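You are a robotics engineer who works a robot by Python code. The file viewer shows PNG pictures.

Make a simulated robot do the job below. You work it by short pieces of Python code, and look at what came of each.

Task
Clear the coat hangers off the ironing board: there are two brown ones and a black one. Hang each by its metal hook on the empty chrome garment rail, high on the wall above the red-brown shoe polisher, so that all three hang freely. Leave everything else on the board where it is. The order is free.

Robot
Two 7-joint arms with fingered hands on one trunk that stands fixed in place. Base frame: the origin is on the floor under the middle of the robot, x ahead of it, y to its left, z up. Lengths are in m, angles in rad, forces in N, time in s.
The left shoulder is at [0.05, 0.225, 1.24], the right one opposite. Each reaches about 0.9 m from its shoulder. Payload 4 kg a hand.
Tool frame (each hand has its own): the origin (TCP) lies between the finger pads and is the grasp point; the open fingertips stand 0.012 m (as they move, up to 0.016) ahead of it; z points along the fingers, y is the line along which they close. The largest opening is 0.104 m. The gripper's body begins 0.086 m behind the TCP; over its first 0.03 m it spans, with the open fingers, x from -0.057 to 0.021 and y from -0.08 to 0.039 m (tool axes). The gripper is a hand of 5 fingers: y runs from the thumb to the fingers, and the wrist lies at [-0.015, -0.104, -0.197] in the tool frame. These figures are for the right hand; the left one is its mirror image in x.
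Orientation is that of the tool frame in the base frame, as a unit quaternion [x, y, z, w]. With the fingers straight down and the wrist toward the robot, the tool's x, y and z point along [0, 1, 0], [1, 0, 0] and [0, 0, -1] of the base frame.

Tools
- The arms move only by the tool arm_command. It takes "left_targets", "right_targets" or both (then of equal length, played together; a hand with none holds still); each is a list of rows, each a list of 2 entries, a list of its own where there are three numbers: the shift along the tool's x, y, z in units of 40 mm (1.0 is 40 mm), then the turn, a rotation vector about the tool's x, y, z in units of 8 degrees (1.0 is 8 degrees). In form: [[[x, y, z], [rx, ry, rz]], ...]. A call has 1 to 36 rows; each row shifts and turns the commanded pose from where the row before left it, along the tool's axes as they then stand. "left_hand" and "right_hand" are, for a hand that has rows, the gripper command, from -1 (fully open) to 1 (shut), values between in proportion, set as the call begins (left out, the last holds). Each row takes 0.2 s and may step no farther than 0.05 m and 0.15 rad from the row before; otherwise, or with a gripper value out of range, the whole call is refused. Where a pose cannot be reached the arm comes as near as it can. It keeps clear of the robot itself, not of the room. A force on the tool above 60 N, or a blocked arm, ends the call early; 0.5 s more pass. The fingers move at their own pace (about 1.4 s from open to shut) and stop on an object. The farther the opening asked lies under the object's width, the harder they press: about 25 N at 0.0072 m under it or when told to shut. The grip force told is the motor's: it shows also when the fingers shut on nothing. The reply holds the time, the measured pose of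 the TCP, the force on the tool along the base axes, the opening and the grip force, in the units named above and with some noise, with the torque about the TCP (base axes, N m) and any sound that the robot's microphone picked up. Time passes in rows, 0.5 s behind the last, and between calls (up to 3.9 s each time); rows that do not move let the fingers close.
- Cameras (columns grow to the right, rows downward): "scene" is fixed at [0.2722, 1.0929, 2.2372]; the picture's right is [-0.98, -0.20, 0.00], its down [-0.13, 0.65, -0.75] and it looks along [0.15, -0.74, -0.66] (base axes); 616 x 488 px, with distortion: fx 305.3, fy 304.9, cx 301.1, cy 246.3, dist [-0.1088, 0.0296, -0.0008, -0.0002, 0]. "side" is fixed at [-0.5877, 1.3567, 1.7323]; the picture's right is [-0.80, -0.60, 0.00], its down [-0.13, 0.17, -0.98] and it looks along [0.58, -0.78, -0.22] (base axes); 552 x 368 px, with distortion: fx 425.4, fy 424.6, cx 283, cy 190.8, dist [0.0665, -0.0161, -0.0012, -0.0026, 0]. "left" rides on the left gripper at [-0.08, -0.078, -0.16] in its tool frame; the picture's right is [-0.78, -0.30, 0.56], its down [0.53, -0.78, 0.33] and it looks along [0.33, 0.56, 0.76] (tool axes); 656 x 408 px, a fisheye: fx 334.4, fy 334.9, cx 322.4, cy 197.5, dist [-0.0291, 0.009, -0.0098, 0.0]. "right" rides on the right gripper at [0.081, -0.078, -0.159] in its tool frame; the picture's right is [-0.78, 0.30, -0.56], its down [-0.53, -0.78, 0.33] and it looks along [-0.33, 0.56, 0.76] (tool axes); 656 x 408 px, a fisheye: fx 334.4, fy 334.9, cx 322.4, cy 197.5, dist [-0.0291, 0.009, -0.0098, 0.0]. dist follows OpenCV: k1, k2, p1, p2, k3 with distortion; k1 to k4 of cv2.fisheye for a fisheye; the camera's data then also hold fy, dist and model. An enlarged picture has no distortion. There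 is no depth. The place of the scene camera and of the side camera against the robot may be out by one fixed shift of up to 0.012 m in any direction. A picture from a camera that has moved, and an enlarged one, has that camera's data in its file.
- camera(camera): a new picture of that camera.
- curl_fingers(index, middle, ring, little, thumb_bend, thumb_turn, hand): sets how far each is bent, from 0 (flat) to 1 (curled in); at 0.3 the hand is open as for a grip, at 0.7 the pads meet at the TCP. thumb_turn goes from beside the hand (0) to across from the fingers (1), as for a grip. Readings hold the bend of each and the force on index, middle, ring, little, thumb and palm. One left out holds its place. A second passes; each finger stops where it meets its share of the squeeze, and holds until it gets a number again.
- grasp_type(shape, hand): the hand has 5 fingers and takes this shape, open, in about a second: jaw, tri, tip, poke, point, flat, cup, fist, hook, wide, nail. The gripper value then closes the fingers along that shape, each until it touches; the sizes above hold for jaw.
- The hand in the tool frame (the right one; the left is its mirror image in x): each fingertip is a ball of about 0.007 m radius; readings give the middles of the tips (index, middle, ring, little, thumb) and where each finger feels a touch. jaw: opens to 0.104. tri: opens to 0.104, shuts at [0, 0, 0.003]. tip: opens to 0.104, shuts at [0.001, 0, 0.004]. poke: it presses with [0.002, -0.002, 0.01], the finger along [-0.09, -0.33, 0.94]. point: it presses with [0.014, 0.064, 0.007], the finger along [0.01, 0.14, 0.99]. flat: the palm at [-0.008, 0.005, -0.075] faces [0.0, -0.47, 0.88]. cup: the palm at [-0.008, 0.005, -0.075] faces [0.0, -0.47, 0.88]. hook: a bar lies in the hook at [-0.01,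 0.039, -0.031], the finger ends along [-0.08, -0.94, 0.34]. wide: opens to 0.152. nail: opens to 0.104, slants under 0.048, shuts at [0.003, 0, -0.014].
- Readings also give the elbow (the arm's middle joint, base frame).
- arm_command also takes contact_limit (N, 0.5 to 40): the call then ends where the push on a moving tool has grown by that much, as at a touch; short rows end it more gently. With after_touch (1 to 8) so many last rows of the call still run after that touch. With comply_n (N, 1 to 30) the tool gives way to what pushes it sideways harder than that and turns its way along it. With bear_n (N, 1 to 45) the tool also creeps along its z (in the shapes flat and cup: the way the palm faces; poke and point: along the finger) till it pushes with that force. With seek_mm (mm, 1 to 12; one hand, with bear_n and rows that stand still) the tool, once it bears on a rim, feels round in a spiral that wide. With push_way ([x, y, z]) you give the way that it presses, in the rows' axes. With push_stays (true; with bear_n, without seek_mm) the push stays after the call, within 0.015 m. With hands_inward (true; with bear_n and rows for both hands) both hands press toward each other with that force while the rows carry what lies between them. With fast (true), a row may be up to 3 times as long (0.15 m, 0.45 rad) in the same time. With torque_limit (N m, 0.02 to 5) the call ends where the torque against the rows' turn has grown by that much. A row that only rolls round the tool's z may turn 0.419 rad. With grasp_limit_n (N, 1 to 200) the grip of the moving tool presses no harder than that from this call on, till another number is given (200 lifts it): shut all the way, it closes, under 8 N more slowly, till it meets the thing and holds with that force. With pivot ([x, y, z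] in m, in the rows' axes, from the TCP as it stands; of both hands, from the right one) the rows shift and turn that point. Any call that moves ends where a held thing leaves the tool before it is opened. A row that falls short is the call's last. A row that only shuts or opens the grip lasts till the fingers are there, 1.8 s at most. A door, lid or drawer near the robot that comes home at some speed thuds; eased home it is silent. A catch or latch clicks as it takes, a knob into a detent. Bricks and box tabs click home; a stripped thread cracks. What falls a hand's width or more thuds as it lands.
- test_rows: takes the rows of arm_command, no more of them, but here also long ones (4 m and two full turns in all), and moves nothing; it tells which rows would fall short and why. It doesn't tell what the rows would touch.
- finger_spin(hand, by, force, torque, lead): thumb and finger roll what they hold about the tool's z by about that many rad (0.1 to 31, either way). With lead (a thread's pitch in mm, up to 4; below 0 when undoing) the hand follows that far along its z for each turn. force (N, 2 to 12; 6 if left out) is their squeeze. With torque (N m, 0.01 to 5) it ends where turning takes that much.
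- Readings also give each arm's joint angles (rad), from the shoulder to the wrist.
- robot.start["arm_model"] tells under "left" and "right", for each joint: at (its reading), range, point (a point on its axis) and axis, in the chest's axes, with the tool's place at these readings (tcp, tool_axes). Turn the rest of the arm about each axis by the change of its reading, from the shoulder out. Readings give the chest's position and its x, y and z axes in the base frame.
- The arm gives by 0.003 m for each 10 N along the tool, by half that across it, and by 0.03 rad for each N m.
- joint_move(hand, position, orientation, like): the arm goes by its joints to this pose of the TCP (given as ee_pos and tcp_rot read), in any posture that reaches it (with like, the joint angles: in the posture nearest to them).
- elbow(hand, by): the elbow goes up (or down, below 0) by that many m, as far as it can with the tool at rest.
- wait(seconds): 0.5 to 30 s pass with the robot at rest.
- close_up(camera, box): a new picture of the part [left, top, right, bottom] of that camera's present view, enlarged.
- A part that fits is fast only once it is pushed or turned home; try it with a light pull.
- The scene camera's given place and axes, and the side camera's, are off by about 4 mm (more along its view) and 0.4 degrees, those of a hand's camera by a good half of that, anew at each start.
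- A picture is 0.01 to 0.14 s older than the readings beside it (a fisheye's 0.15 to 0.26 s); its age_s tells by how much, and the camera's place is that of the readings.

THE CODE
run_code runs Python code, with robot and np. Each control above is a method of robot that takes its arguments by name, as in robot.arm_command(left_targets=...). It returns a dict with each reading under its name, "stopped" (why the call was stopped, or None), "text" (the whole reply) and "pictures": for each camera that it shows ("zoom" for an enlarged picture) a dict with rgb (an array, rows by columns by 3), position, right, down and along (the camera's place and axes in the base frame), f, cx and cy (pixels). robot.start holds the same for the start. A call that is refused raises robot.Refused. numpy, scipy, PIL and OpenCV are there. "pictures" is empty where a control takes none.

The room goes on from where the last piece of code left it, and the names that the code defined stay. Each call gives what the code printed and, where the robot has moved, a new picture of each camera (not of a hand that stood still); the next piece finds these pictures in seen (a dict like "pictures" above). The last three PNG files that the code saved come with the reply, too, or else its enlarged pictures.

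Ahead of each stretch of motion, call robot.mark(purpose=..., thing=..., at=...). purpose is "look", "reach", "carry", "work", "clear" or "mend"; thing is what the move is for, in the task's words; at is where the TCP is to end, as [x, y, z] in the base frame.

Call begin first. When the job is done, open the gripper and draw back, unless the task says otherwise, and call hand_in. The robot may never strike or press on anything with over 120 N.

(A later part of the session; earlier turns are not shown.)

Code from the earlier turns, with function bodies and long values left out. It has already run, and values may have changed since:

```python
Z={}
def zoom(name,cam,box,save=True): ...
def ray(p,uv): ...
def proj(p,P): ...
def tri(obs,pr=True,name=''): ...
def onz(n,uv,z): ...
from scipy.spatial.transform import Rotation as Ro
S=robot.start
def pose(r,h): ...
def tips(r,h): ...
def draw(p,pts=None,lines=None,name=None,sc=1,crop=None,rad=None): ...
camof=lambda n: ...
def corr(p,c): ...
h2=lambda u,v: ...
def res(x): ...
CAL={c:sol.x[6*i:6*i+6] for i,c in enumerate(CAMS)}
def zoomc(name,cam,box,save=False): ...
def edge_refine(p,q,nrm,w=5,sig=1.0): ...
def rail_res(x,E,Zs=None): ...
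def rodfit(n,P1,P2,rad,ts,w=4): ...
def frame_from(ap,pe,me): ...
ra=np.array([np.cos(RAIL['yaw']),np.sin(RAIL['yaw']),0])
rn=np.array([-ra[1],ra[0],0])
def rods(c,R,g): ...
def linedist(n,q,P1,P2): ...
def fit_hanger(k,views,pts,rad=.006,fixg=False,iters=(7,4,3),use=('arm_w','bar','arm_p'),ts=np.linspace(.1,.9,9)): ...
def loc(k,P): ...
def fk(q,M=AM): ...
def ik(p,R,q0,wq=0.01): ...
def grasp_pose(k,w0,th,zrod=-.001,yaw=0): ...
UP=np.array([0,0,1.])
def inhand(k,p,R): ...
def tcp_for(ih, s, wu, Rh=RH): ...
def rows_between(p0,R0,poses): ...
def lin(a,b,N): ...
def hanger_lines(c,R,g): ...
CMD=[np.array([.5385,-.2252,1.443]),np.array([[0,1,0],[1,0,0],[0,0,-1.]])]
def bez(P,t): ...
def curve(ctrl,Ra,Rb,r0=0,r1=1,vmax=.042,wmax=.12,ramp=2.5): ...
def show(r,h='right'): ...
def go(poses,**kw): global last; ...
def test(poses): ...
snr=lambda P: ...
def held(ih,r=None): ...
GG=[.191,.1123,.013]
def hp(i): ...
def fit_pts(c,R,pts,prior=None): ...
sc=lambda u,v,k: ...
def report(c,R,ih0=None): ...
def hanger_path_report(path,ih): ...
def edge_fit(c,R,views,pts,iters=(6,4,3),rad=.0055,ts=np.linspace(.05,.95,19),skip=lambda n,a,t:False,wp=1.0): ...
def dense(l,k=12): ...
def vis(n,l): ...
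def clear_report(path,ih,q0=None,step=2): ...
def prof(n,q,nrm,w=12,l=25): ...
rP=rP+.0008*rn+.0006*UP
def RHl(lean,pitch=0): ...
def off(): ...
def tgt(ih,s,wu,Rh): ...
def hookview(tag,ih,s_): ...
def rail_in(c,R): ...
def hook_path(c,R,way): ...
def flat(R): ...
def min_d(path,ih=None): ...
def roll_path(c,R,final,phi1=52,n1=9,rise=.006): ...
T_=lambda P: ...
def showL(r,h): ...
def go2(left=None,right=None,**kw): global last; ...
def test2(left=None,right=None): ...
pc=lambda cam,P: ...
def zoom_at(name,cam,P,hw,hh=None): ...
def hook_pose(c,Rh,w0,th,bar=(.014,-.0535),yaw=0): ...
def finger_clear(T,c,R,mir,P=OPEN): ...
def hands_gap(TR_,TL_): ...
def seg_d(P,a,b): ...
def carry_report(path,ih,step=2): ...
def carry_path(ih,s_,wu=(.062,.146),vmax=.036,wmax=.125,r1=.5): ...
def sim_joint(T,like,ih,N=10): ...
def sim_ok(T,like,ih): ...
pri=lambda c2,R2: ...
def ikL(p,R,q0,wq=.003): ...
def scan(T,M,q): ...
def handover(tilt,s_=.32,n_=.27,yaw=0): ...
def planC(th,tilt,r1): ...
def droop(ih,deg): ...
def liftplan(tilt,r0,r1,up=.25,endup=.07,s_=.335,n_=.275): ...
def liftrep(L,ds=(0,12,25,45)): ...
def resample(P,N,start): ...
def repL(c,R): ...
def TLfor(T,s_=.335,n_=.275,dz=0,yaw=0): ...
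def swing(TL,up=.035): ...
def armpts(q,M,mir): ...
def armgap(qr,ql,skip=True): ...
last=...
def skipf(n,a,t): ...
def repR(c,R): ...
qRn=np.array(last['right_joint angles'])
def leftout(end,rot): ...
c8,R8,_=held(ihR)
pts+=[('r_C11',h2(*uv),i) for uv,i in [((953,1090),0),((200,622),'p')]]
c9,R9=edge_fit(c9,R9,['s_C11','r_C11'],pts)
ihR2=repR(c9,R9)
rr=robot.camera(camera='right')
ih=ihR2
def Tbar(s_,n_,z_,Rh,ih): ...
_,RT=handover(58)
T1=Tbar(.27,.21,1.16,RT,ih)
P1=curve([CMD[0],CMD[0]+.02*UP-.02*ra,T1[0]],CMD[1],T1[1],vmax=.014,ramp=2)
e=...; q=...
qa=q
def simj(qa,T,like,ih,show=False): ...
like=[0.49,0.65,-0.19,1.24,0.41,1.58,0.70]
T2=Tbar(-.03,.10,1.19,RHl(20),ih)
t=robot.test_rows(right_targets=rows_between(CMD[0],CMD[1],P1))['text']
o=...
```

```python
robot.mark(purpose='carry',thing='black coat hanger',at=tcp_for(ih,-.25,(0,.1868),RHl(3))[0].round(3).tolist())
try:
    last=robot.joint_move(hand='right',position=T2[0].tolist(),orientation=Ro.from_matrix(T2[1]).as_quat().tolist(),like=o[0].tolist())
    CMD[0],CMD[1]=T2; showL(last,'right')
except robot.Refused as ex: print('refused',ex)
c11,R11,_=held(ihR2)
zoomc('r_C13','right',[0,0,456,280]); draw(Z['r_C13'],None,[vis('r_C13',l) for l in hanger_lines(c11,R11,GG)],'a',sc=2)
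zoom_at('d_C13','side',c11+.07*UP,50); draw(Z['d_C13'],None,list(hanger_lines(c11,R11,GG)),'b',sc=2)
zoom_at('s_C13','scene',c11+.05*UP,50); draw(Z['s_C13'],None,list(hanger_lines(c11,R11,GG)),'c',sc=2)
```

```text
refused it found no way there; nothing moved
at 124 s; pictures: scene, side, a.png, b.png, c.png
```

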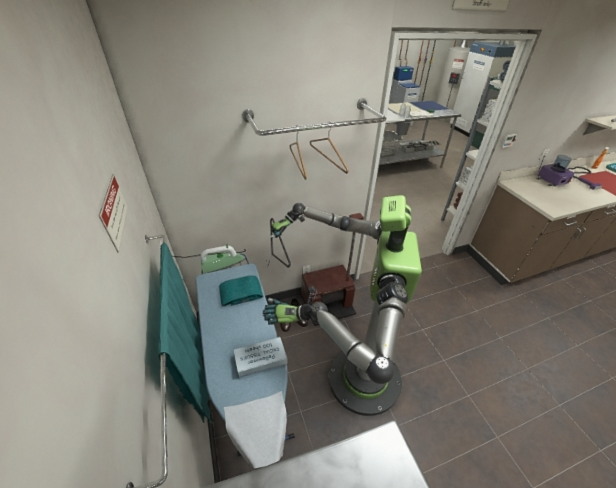

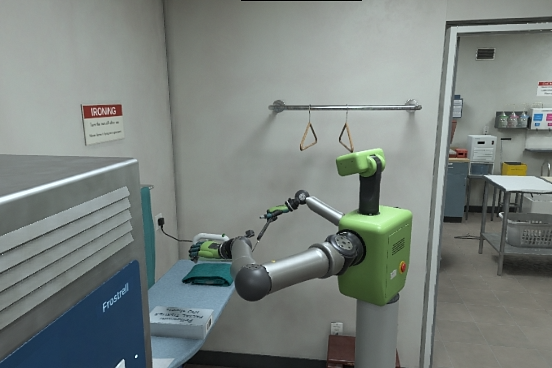

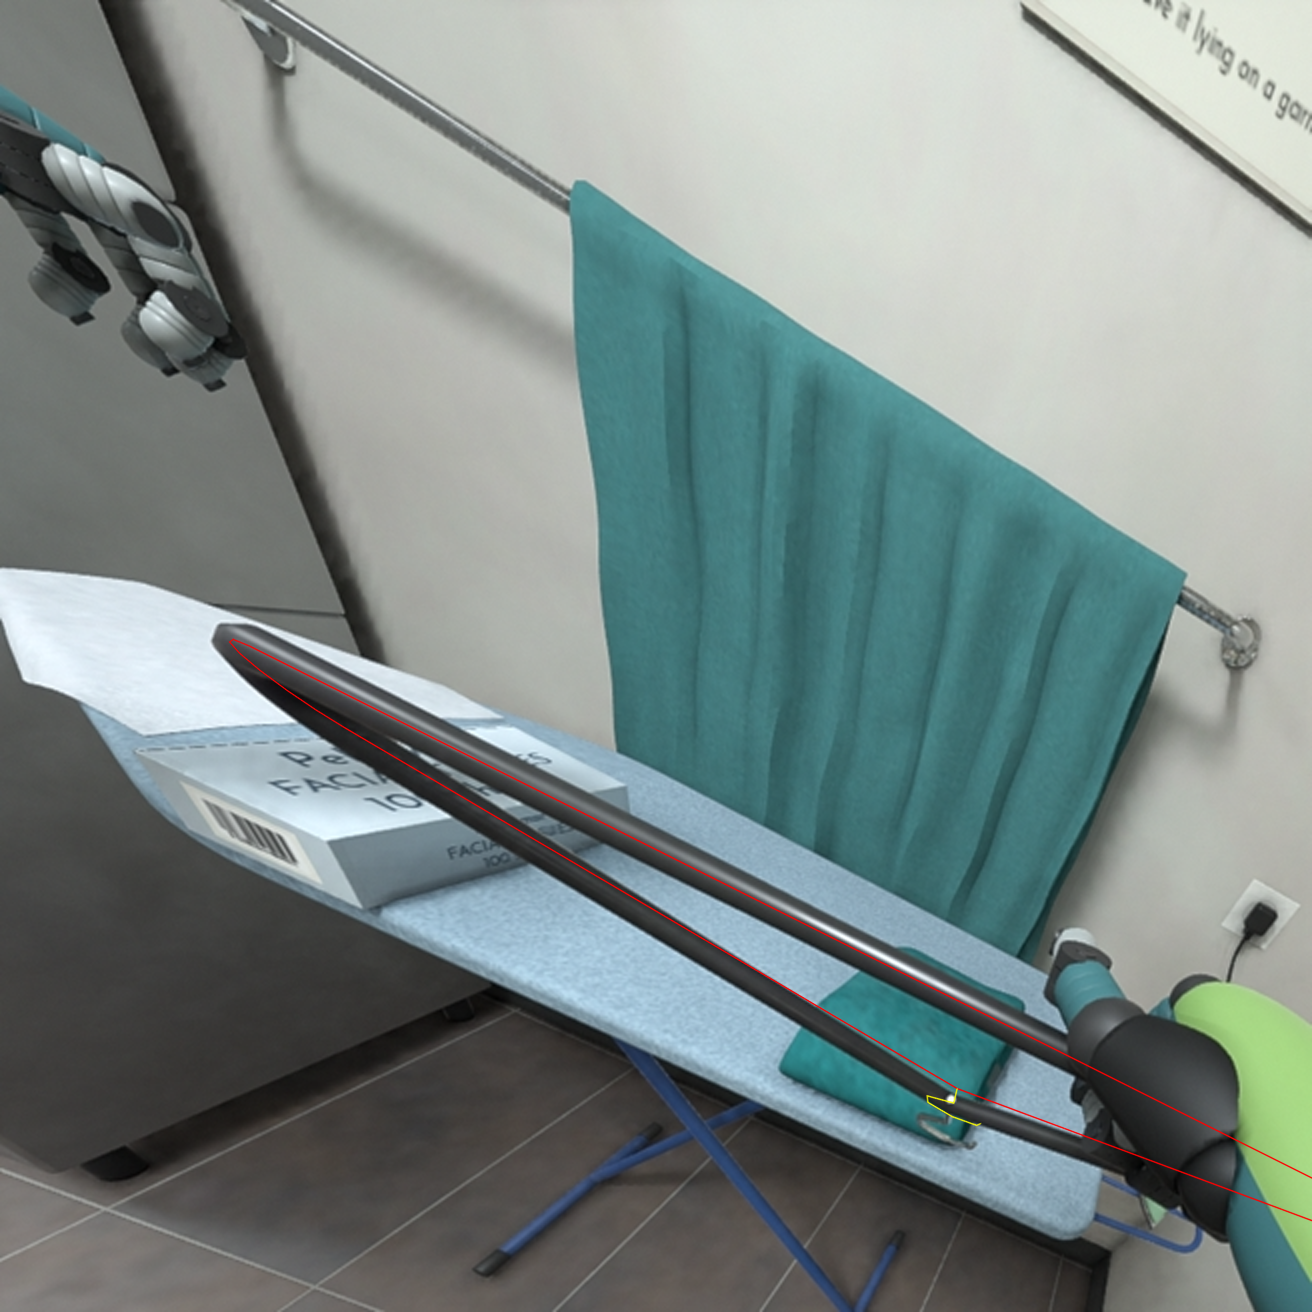

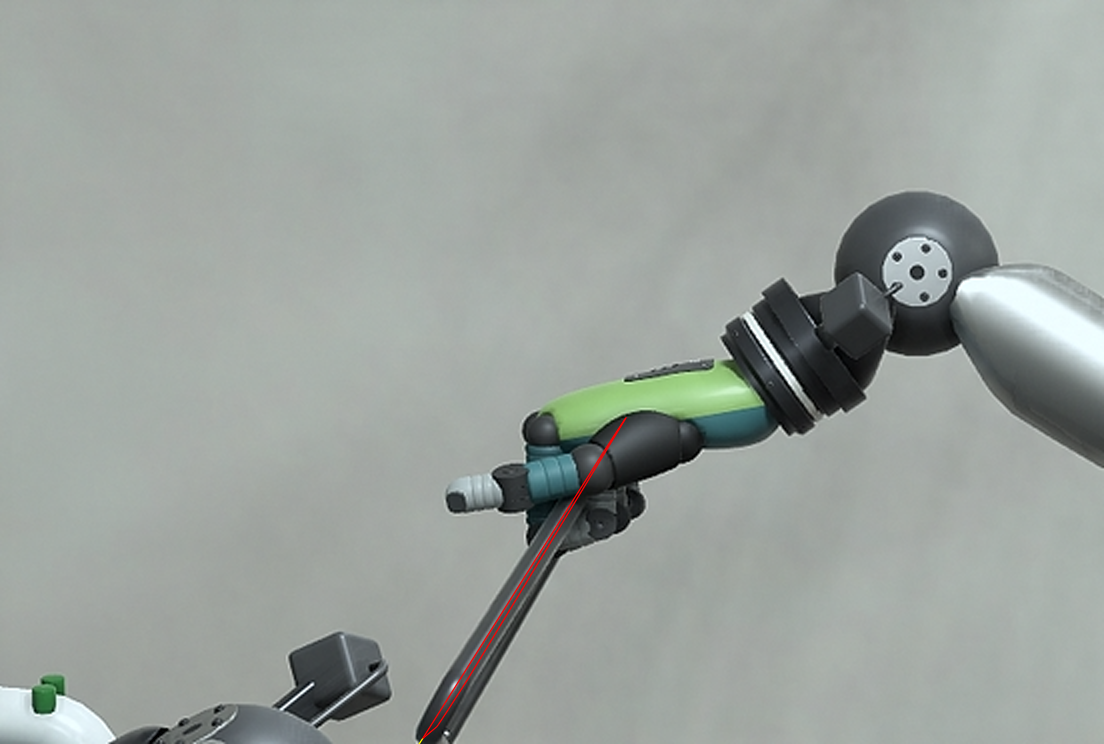

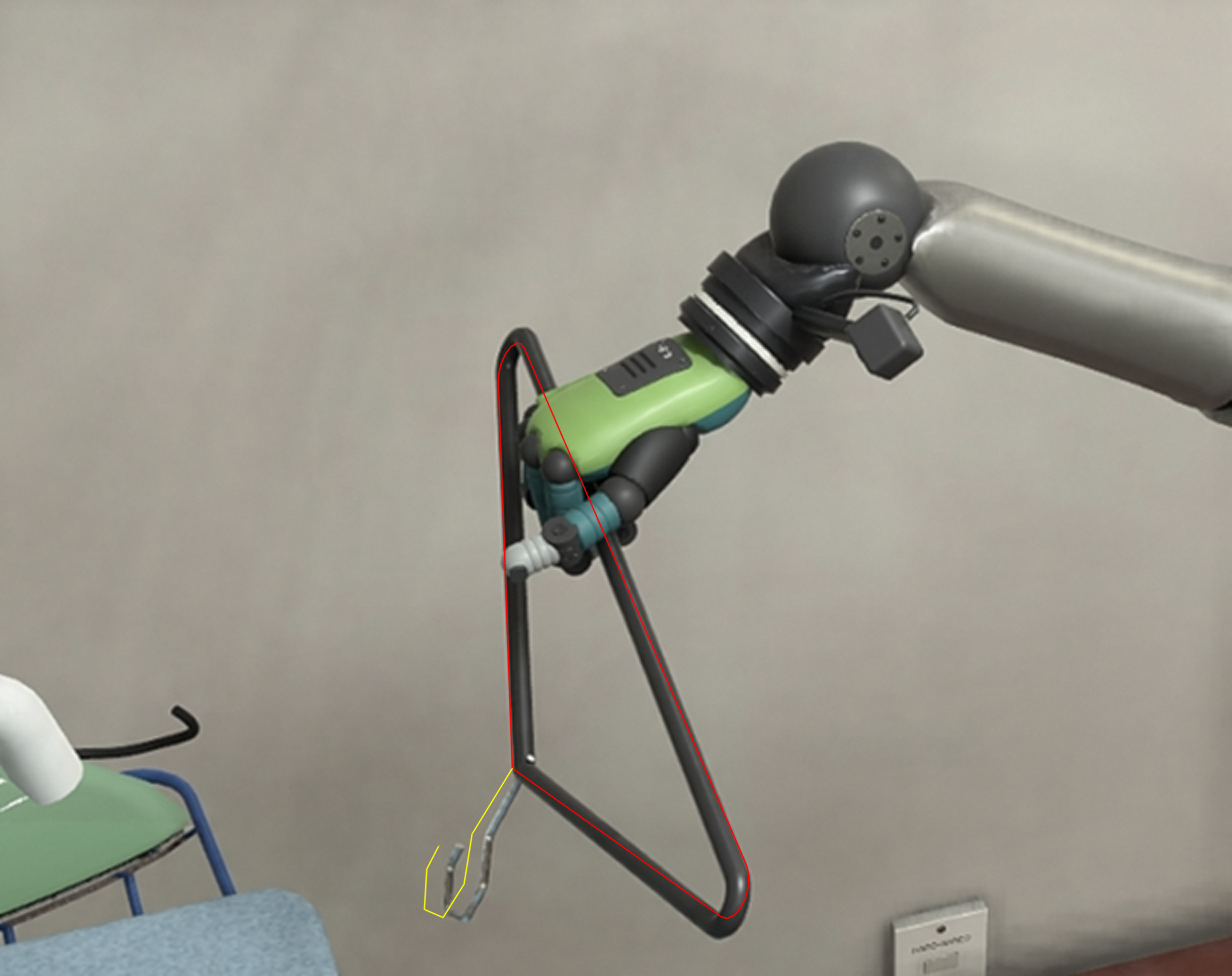

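```python
qa=np.array(last['right_joint angles'])
done=False
for s_,n_,z_,lean in [(.0,.13,1.2,30),(.03,.14,1.2,38),(.05,.15,1.21,48)]:
    T2=Tbar(s_,n_,z_,RHl(lean),ih); o=simj(qa,T2,like,ih); print((s_,n_,z_,lean),o[0].round(2),*o[1:])
    if o[5]<.08 or done: continue
    try:
        robot.mark(purpose='carry',thing='black coat hanger',at=tcp_for(ih,-.25,(0,.1868),RHl(3))[0].round(3).tolist())
        last=robot.joint_move(hand='right',position=T2[0].tolist(),orientation=Ro.from_matrix(T2[1]).as_quat().tolist(),like=o[0].tolist())
        CMD[0],CMD[1]=T2; showL(last,'right'); done=True; break
    except robot.Refused as ex: print('refused',ex)
c11,R11,_=held(ihR2)
zoomc('r_C13','right',[0,0,456,280]); draw(Z['r_C13'],None,[vis('r_C13',l) for l in hanger_lines(c11,R11,GG)],'a',sc=2)
zoom_at('d_C13','side',c11+.07*UP,50); draw(Z['d_C13'],None,list(hanger_lines(c11,R11,GG)),'b',sc=2)
zoom_at('s_C13','scene',c11+.05*UP,50); draw(Z['s_C13'],None,list(hanger_lines(c11,R11,GG)),'c',sc=2)
```

```text
(0.0, 0.13, 1.2, 30) [ 0.31  0.73 -0.12  1.47  0.49  1.42  0.69] 0.0 off 0.161 hung 0.116 arm 0.17 minn -0.12 sink 0.0
refused it found no way there; nothing moved
(0.03, 0.14, 1.2, 38) [ 0.32  0.76 -0.17  1.5   0.46  1.3   0.68] 0.0 off 0.149 hung 0.139 arm 0.17 minn -0.11 sink 0.0
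refused it found no way there; nothing moved
(0.05, 0.15, 1.21, 48) [ 0.29  0.83 -0.2   1.58  0.46  1.12  0.68] 0.0 off 0.133 hung 0.168 arm 0.17 minn -0.11 sink 0.0
refused it found no way there; nothing moved
at 124 s; pictures: scene, side, a.png, b.png, c.png
```

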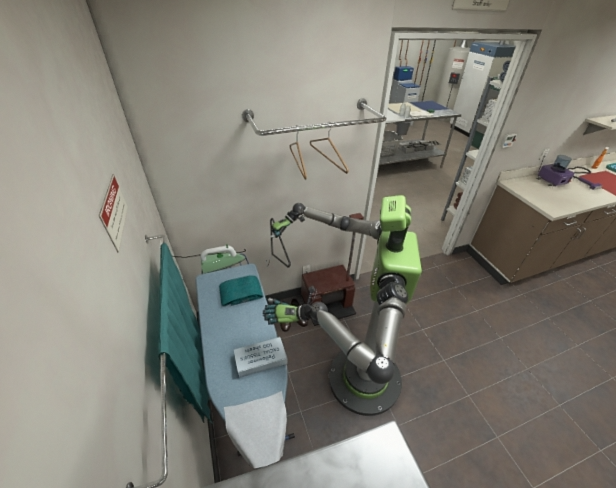

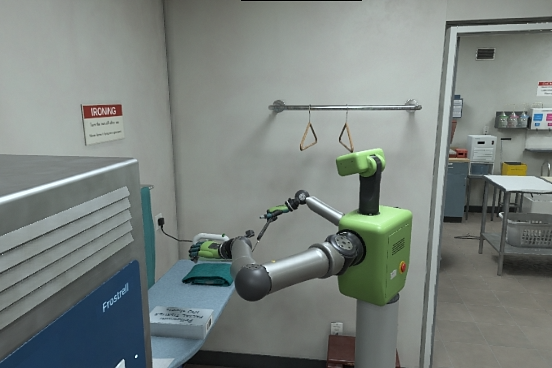

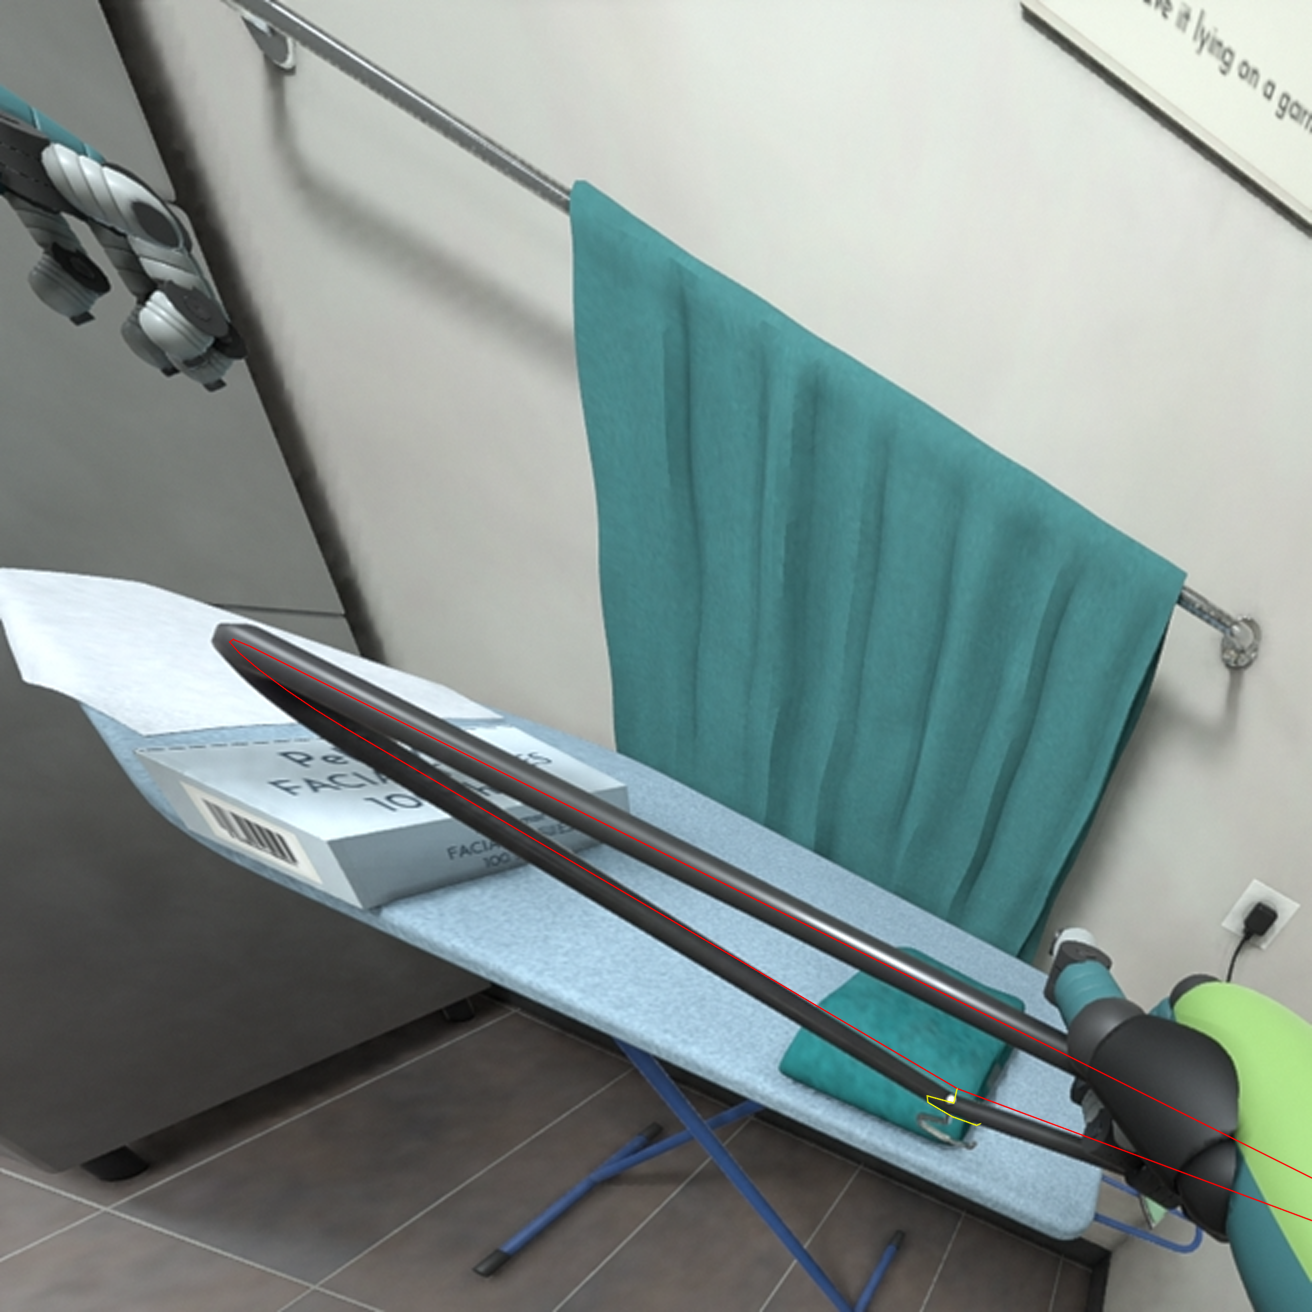

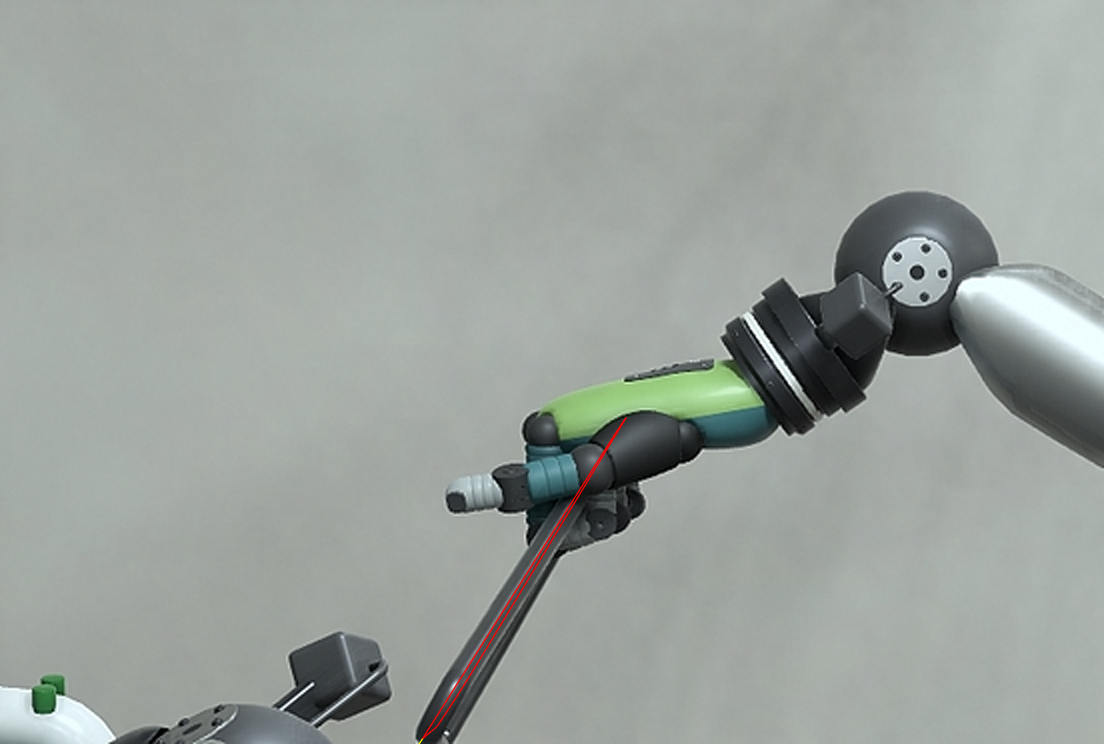

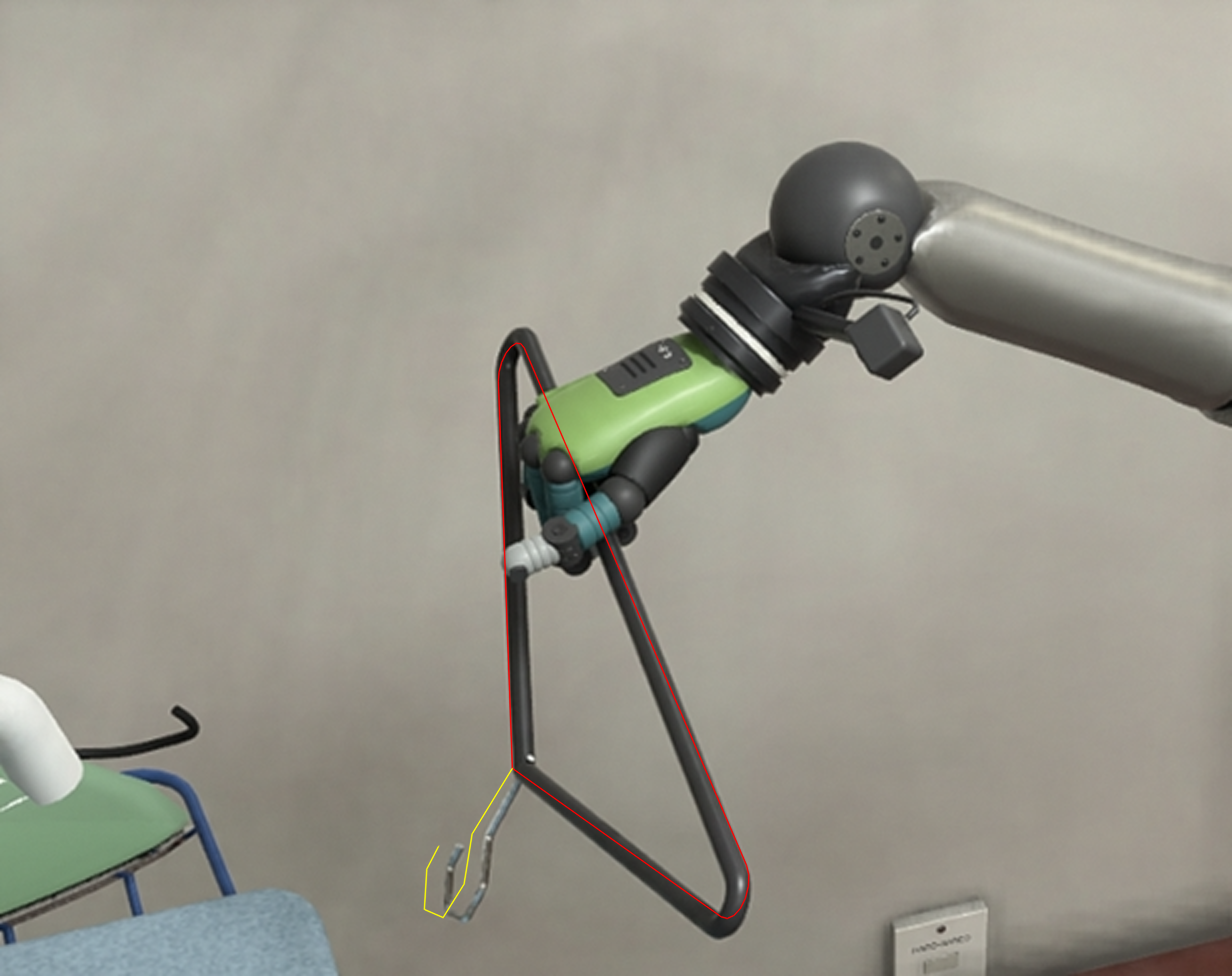

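```python
T2=Tbar(-.03,.10,1.19,RHl(20),ih); q1=simj(qa,T2,like,ih)[0]
def jrows(qs,N,ramp=3):
    k=np.arange(N)+.5; v=np.minimum(1,np.minimum(k,N-k)/ramp); tt=np.cumsum(v)/v.sum()
    p0,R0,_,_=fk(qs[0]); dp=CMD[0]-p0; dR=CMD[1]@R0.T
    out=[]
    for t in tt:
        p,R,_,_=fk(bez(qs,t)); out.append((p+dp,dR@R))
    return out
JP=jrows([qa,q1],26)
test2(right=JP)
rr=robot.test_rows(right_targets=rows_between(CMD[0],CMD[1],[T2])); print(rr['text']); print(rr.keys())
```

```text
26 ['every row is in reach']
every row is in reach
right fingertips at the last pose, as now bent (base frame): [[0.45, -0.447, 1.18], [0.46, -0.461, 1.18], [0.471, -0.477, 1.177], [0.48, -0.488, 1.188], [0.4, -0.433, 1.22]]
dict_keys(['stopped', 'text', 'every row is in reach', 'right fingertips at the last pose, as now bent (base frame)', 'pictures'])
at 124 s; pictures: scene, side
```

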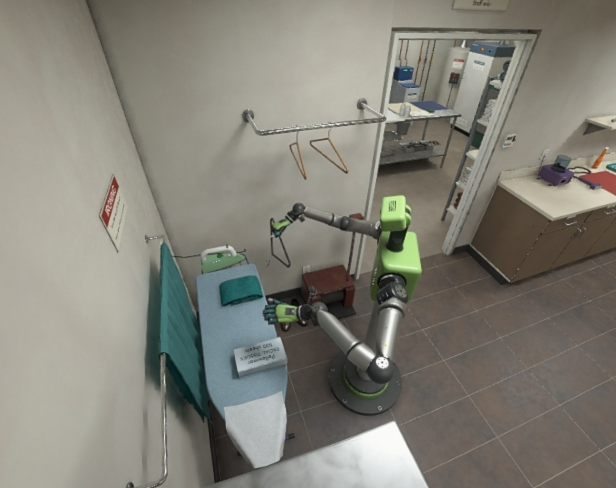

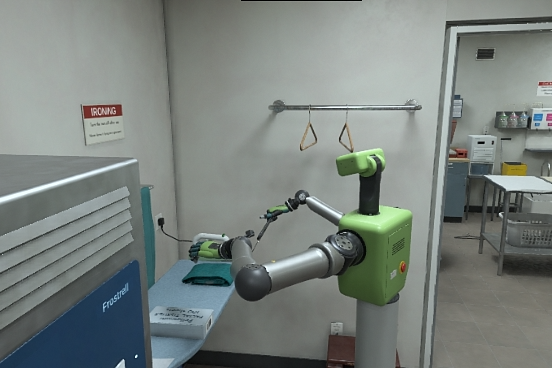

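```python
pts=[('s_C13',h2(*uv),i) for uv,i in [((523,773),0),((488,836),1),((484,884),2),((465,918),3),((448,909),4),((451,868),5),((459,846),6),((727,922),'p'),((521,338),'m')]]
pts+=[('r_C13',h2(*uv),i) for uv,i in [((949,1106),0),((240,646),'p')]]
c12,R12=fit_pts(c11,R11,pts); c12,R12=edge_fit(c12,R12,['s_C13','r_C13'],pts); ihR3=repR(c12,R12); ih=ihR3
def bp(s_,n_,z_): return rP*[1,1,0]+s_*ra+n_*rn+z_*UP
def barpath(ctrl,Rend,ih,r0=0,r1=1,**kw):
    c0=CMD[0]+CMD[1]@ih[0]
    return [(p-R_@ih[0],R_) for p,R_ in curve([c0]+ctrl,CMD[1],Rend@ih[1].T,r0,r1,**kw)]
CP=barpath([bp(.22,.13,1.22),bp(0,.07,1.22),bp(-.21,.07,1.235)],RHl(12),ih,0,.95,vmax=.035,wmax=.085,ramp=3)
Tpre=tcp_for(ih,-.25,(.042,.149),RHl(3)); Tend=tcp_for(ih,-.25,(0,.1868),RHl(3))
print(len(CP)); carry_report(CP,ih,3)
if len(CP)<=34: test2(right=CP+[Tpre,Tend])
rw=np.array(rows_between(CMD[0],CMD[1],CP)); print(np.linalg.norm(rw[:,0],axis=1).max()*.04,np.linalg.norm(rw[:,1],axis=1).max()*np.radians(8))
```

```text
pt rms 1.01
edges 211 med 0.36
R: bar middle snr [[0.2715 0.2099 1.1591]] axes [[-0.02, -1.0, 0.017], [0.465, -0.024, -0.885], [0.885, -0.01, 0.465]] T 62.3 th 78.9 bar at x=0 [ 0.      0.0066 -0.0594] w 0.0619 w axis [-0.959 -0.031 -0.282] hook [[0.3662 0.2049 0.9789]]
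35
0 bar [0.27 0.21 1.16] hook [0.36 0.2  0.98] wrist [0.12 0.09 1.25] rail 0.516 hung 0.241 arm 0.17 q [ 1.   0.7 -0.6  1.5  1.3 -1.1 -0. ] 0.0
3 bar [0.24 0.18 1.18] hook [0.36 0.17 1.02] wrist [0.08 0.06 1.25] rail 0.496 hung 0.245 arm 0.17 q [ 0.9  0.8 -0.4  1.6  1.4 -1.  -0.1] 0.0
6 bar [0.2  0.15 1.19] hook [0.36 0.15 1.07] wrist [0.04 0.04 1.22] rail 0.485 hung 0.274 arm 0.17 q [ 0.7  0.8 -0.2  1.6  1.6 -0.9 -0.4] 0.0
9 bar [0.17 0.14 1.2 ] hook [0.36 0.14 1.12] wrist [0.   0.02 1.18] rail 0.478 hung 0.265 arm 0.17 q [ 0.5  0.7 -0.   1.6  1.8 -0.8 -0.7] 0.0
12 bar [0.14 0.13 1.21] hook [0.34 0.12 1.18] wrist [-0.02  0.01  1.15] rail 0.473 hung 0.255 arm 0.17 q [ 0.4  0.6  0.2  1.6  2.  -0.9 -1. ] 0.0
15 bar [0.11 0.12 1.21] hook [0.31 0.11 1.23] wrist [-0.03 -0.    1.11] rail 0.458 hung 0.238 arm 0.17 q [ 0.4  0.4  0.4  1.6  2.2 -1.  -1.3] 0.0
18 bar [0.07 0.1  1.22] hook [0.26 0.1  1.29] wrist [-0.04 -0.01  1.09] rail 0.405 hung 0.227 arm 0.17 q [ 0.5  0.3  0.5  1.5  2.3 -1.1 -1.4] 0.0
21 bar [0.03 0.1  1.22] hook [0.2  0.09 1.34] wrist [-0.04 -0.02  1.07] rail 0.356 hung 0.178 arm 0.17 q [ 0.5  0.2  0.6  1.4  2.5 -1.3 -1.6] 0.0
24 bar [-0.01  0.09  1.22] hook [0.12 0.09 1.38] wrist [-0.04 -0.03  1.06] rail 0.315 hung 0.117 arm 0.17 q [ 0.6  0.2  0.7  1.4  2.6 -1.4 -1.6] 0.0
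27 bar [-0.06  0.08  1.23] hook [0.03 0.08 1.41] wrist [-0.05 -0.04  1.06] rail 0.284 hung 0.118 arm 0.17 q [ 0.6  0.2  0.8  1.4  2.8 -1.5 -1.6] 0.0
30 bar [-0.13  0.07  1.23] hook [-0.08  0.07  1.43] wrist [-0.09 -0.05  1.07] rail 0.265 hung 0.07 arm 0.15 q [ 0.7  0.1  1.   1.4  2.8 -1.5 -1.5] 0.0
33 bar [-0.2   0.07  1.23] hook [-0.16  0.07  1.43] wrist [-0.15 -0.05  1.07] rail 0.257 hung 0.094 arm 0.13 q [ 0.7  0.1  1.1  1.5  2.8 -1.5 -1.3] 0.0
34 bar [-0.21  0.07  1.24] hook [-0.17  0.07  1.43] wrist [-0.16 -0.05  1.07] rail 0.257 hung 0.098 arm 0.13 q [ 0.7  0.1  1.2  1.5  2.8 -1.4 -1.3] 0.0
0.032562338453493975 0.08657232311517322
at 124 s; pictures: none, as the robot has not moved
```

```python
p_,R_,J_,A_=fk(qa); ax7=R_.T@A_[6]; pt7=R_.T@(J_[6]-p_); print(ax7.round(3),pt7.round(3))
def probe(path,sign,n=None,step=.4):
    n=n or min(10,36-len(path)); p,R=path[-1]; piv=p+R@pt7; out=[]
    for k in range(1,n+1):
        R2=R@Ro.from_rotvec(ax7*sign*step*k).as_matrix(); out.append((piv-R2@pt7,R2))
    t=robot.test_rows(right_targets=rows_between(CMD[0],CMD[1],path+out))['text']
    print(sign,len(path),[l[:230] for l in t.split('\n') if 'fingertips' not in l])
probe(JP,1); probe(JP,-1)
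test2(right=JP+[Tbar(-.21,.07,1.235,RHl(12),ihR2),Tpre,Tend])
```

```text
[-0.     0.602  0.799] [-0.015 -0.071 -0.153]
1 26 ['every row is in reach']
-1 26 ['every row is in reach']
29 ['every row is in reach']
at 124 s; pictures: scene, side
```

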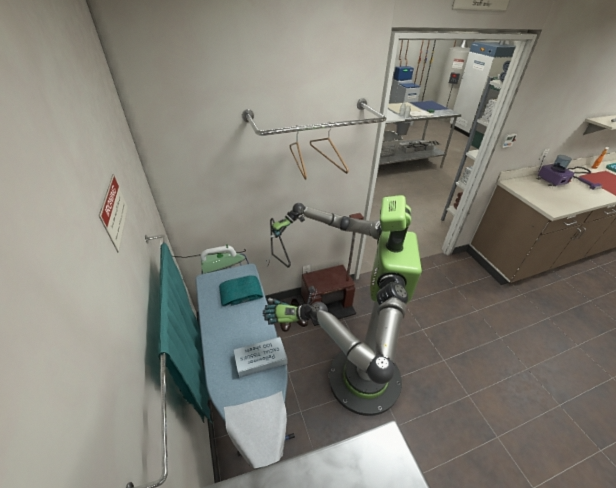

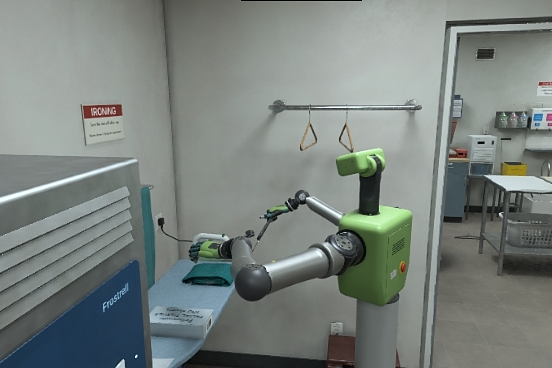

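```python
probe(JP,1,step=.7); probe(JP,-1,step=.7)
probe([tuple(CMD)],1,step=.7); probe([tuple(CMD)],-1,step=.7)
```

```text
1 26 ['right hand would fall short: row 33, 34, 35, 36 (row 33: joint 5, 7 at its end (1 is at the shoulder); short by 0.003 m and 0.122 rad; another posture of the arm reaches the last pose)']
-1 26 ['right hand would fall short: row 34, 35, 36 (row 34: joint 6, 7 at its end (1 is at the shoulder); short by 0.026 m and 0.663 rad; another posture of the arm reaches the last pose)']
1 1 ["right hand would fall short: row 7, 8, 9, 10, 11 (row 7: the arm would meet the robot's body; short by 0.011 m and 0.314 rad; another posture of the arm reaches the last pose)"]
-1 1 ['right hand would fall short: row 6, 7, 8, 9, 10 (row 6: joint 7 at its end (1 is at the shoulder); short by 0.014 m and 0.401 rad; another posture of the arm reaches the last pose)']
at 124 s; pictures: scene, side
```

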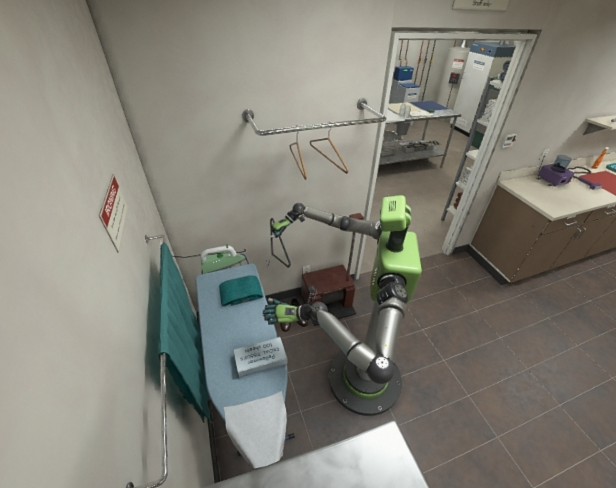

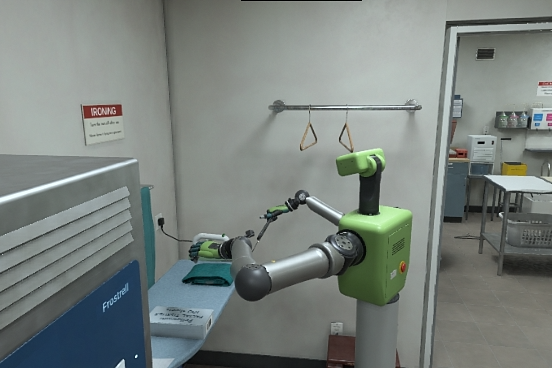

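```python
TE=Tbar(-.22,.06,1.235,RHl(10),ih); qE,e=ik(*TE,np.array([.1,.8,.3,1.4,.7,1.65,1.0]),.004); print(qE.round(2),e)
TM=Tbar(.05,.16,1.12,RHl(35),ih); qM,e=ik(*TM,np.array(like),.004); print(qM.round(2),e)
qs=[qa,(qa+qM)/2,qM,qE]
def jrows2(qs,N,ramp=3):
    ts=np.linspace(0,1,200); F=[fk(bez(qs,t))[:2] for t in ts]
    d=[np.hypot(np.linalg.norm(F[i+1][0]-F[i][0])/.04,np.linalg.norm(Ro.from_matrix(F[i][1].T@F[i+1][1]).as_rotvec())/.11) for i in range(199)]
    cum=np.r_[0,np.cumsum(d)]; k=np.arange(N)+.5; v=np.minimum(1,np.minimum(k,N-k)/ramp); tt=np.interp(np.cumsum(v)/v.sum()*cum[-1],cum,ts)
    dp=CMD[0]-F[0][0]; dR=CMD[1]@F[0][1].T
    return [(fk(bez(qs,t))[0]+dp,dR@fk(bez(qs,t))[1]) for t in tt]
JP2=jrows2(qs,32)
carry_report(JP2,ih,3); print(min_d(JP2,ih).min())
rw=np.array(rows_between(CMD[0],CMD[1],JP2)); print(np.linalg.norm(rw[:,0],axis=1).max()*.04,np.linalg.norm(rw[:,1],axis=1).max()*np.radians(8))
test2(right=JP2+[Tpre,Tend]); probe(JP2,1,step=1.5); probe(JP2,-1,step=1.5)
```

```text
[0.07 0.78 0.41 1.48 0.76 1.67 0.98] 3.4613546906563122e-06
[ 0.38  0.59 -0.25  1.26  0.36  1.58  0.64] 2.322048103861271e-06
0 bar [0.27 0.21 1.16] hook [0.37 0.2  0.98] wrist [0.13 0.1  1.25] rail 0.519 hung 0.246 arm 0.17 q [ 1.   0.7 -0.6  1.5  1.3 -1.1 -0. ] 0.0
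3 bar [0.3  0.18 1.17] hook [0.43 0.16 1.01] wrist [0.13 0.09 1.22] rail 0.519 hung 0.266 arm 0.17 q [ 0.9  0.7 -0.5  1.5  1.2 -0.9  0. ] 0.0
6 bar [0.32 0.14 1.19] hook [0.48 0.1  1.07] wrist [0.12 0.08 1.19] rail 0.508 hung 0.287 arm 0.17 q [ 0.8  0.6 -0.4  1.5  1.1 -0.6  0.1] 0.0
9 bar [0.31 0.1  1.21] hook [0.49 0.03 1.14] wrist [0.11 0.06 1.15] rail 0.482 hung 0.307 arm 0.17 q [ 0.7  0.6 -0.3  1.4  1.1 -0.3  0. ] 0.0
12 bar [0.27 0.07 1.23] hook [ 0.46 -0.01  1.22] wrist [0.1  0.05 1.11] rail 0.444 hung 0.29 arm 0.17 q [ 0.7  0.7 -0.5  1.4  1.1  0.3  0.1] 0.0
15 bar [0.21 0.06 1.23] hook [ 0.39 -0.03  1.29] wrist [0.08 0.04 1.08] rail 0.392 hung 0.238 arm 0.17 q [ 0.6  0.8 -0.5  1.4  1.   0.7  0.3] 0.0
18 bar [0.13 0.06 1.23] hook [ 0.29 -0.02  1.34] wrist [0.05 0.02 1.05] rail 0.345 hung 0.195 arm 0.17 q [ 0.6  0.8 -0.5  1.4  0.9  1.   0.4] 0.0
21 bar [0.05 0.06 1.22] hook [ 0.17 -0.    1.37] wrist [0.01 0.01 1.03] rail 0.315 hung 0.148 arm 0.17 q [ 0.5  0.8 -0.4  1.4  0.9  1.3  0.5] 0.0
24 bar [-0.04  0.07  1.21] hook [0.05 0.02 1.39] wrist [-0.04 -0.02  1.02] rail 0.297 hung 0.12 arm 0.17 q [ 0.3  0.9 -0.3  1.4  0.9  1.6  0.6] 0.0
27 bar [-0.14  0.06  1.21] hook [-0.08  0.04  1.41] wrist [-0.1  -0.04  1.04] rail 0.278 hung 0.088 arm 0.16 q [ 0.1  1.  -0.1  1.4  1.   1.8  0.7] 0.0
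30 bar [-0.21  0.06  1.23] hook [-0.18  0.06  1.43] wrist [-0.16 -0.06  1.07] rail 0.254 hung 0.108 arm 0.14 q [-0.1  1.1  0.1  1.5  1.1  2.   0.7] 0.0
31 bar [-0.22  0.06  1.24] hook [-0.18  0.06  1.44] wrist [-0.16 -0.06  1.08] rail 0.252 hung 0.112 arm 0.14 q [-0.1  1.1  0.1  1.5  1.1  2.   0.7] 0.0
0.085
0.03600605544106917 0.10901974375365113
34 ['every row is in reach']
1 32 ['right hand would fall short: row 34, 35, 36 (row 34: joint 6, 7 at its end (1 is at the shoulder); short by 0.025 m and 0.681 rad; another posture of the arm reaches the last pose)']
-1 32 ['right hand would fall short: row 36 (row 36: joint 6, 7 at its end (1 is at the shoulder); short by 0.02 m and 0.541 rad; another posture of the arm reaches the last pose)']
at 124 s; pictures: scene, side
```

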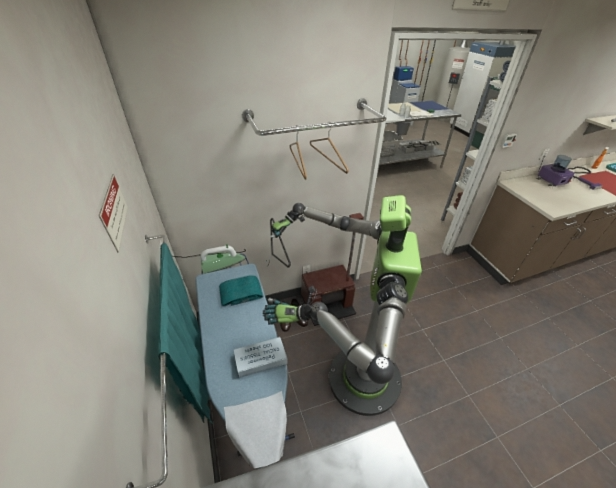

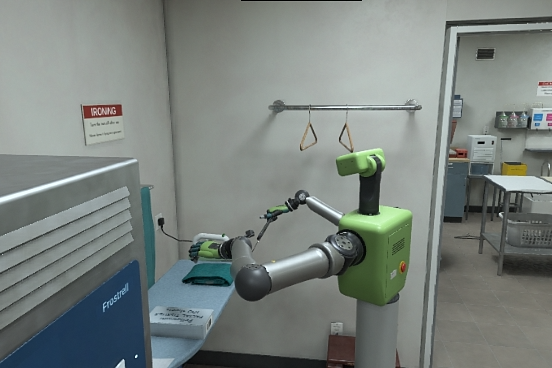

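```python
zoomc('s_pol','scene',[290,190,400,330],True)
P=corr(S['pictures']['scene'],CAL['scene'])
o,d=ray(P,(356,218))
for z in (.7,.8,.9,1.0): print(z,snr(o+d*(z-o[2])/d[2]))
o,d=ray(P,(349,278))
for z in (.1,.2,.3,.4): print(z,snr(o+d*(z-o[2])/d[2]))
```

```text
0.7 [[-0.5441 -0.3977  0.7   ]]
0.8 [[-0.4722 -0.2757  0.8   ]]
0.9 [[-0.4003 -0.1538  0.9   ]]
1.0 [[-0.3283 -0.0318  1.    ]]
0.1 [[-0.4828 -0.2659  0.1   ]]
0.2 [[-0.4339 -0.1843  0.2   ]]
0.3 [[-0.385  -0.1027  0.3   ]]
0.4 [[-0.3361 -0.0211  0.4   ]]
at 124 s; pictures: s_pol.png
```

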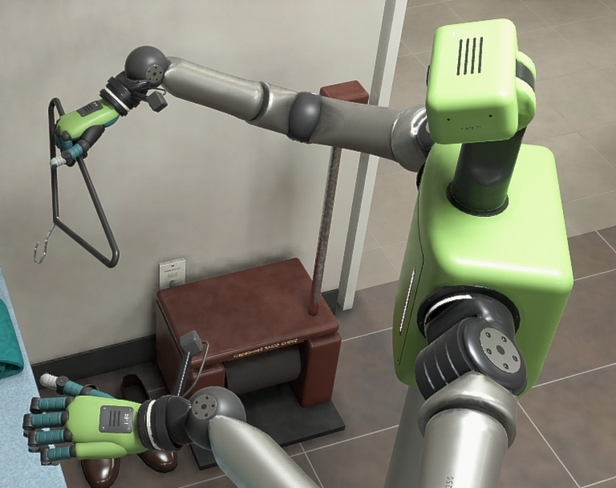

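```python
robot.mark(purpose='carry',thing='black coat hanger',at=Tend[0].round(3).tolist())
r=go2(right=JP2,right_hand=1)
c13,R13,_=held(ih)
zoomc('r_C14','right',[0,0,456,280]); draw(Z['r_C14'],None,[vis('r_C14',l) for l in hanger_lines(c13,R13,GG)],'a',sc=2)
zoom_at('d_C14','side',c13+.1*UP,50); draw(Z['d_C14'],None,list(hanger_lines(c13,R13,GG)),'b',sc=2)
zoom_at('s_C14','scene',c13+.07*UP,50); draw(Z['s_C14'],None,list(hanger_lines(c13,R13,GG)),'c',sc=2)
```

```text
r ee_pos [0.32, -0.5531, 1.2862]
r force [-0.3, -0.1, -0.3]
r ft_torque [-0.01, -0.04, -0.02]
r finger_gap 0.0002
r grasp_force 24.9
r bend [1.0, 1.0, 1.0, 1.0, 0.82, 0.13]
r finger forces [2.7, 0.4, 1.9, 4.7, 0.1, 1.8]
r fingertips [[0.0072, -0.0011, -0.0647], [-0.0097, -0.003, -0.068], [-0.0278, -0.0058, -0.0749], [-0.0439, -0.0023, -0.0691], [0.0392, 0.0531, -0.0441]]
r joint angles [0.016, 0.878, 0.326, 1.489, 0.866, 1.742, 0.894]
r elbow [0.0713, -0.4978, 1.0191]
t 131.0 stopped None err to cmd [-0.1624  0.3389 -0.3269] [0.0764 0.0589 0.1074]
>> right_touch: [[0.0065, 0.0032, -0.0601], [-0.0107, 0.0022, -0.0657], [-0.0277, 0.0108, -0.0639], [-0.0438, 0.0015, -0.0703], -]
at 131 s; pictures: scene, right, side, a.png, b.png, c.png
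```

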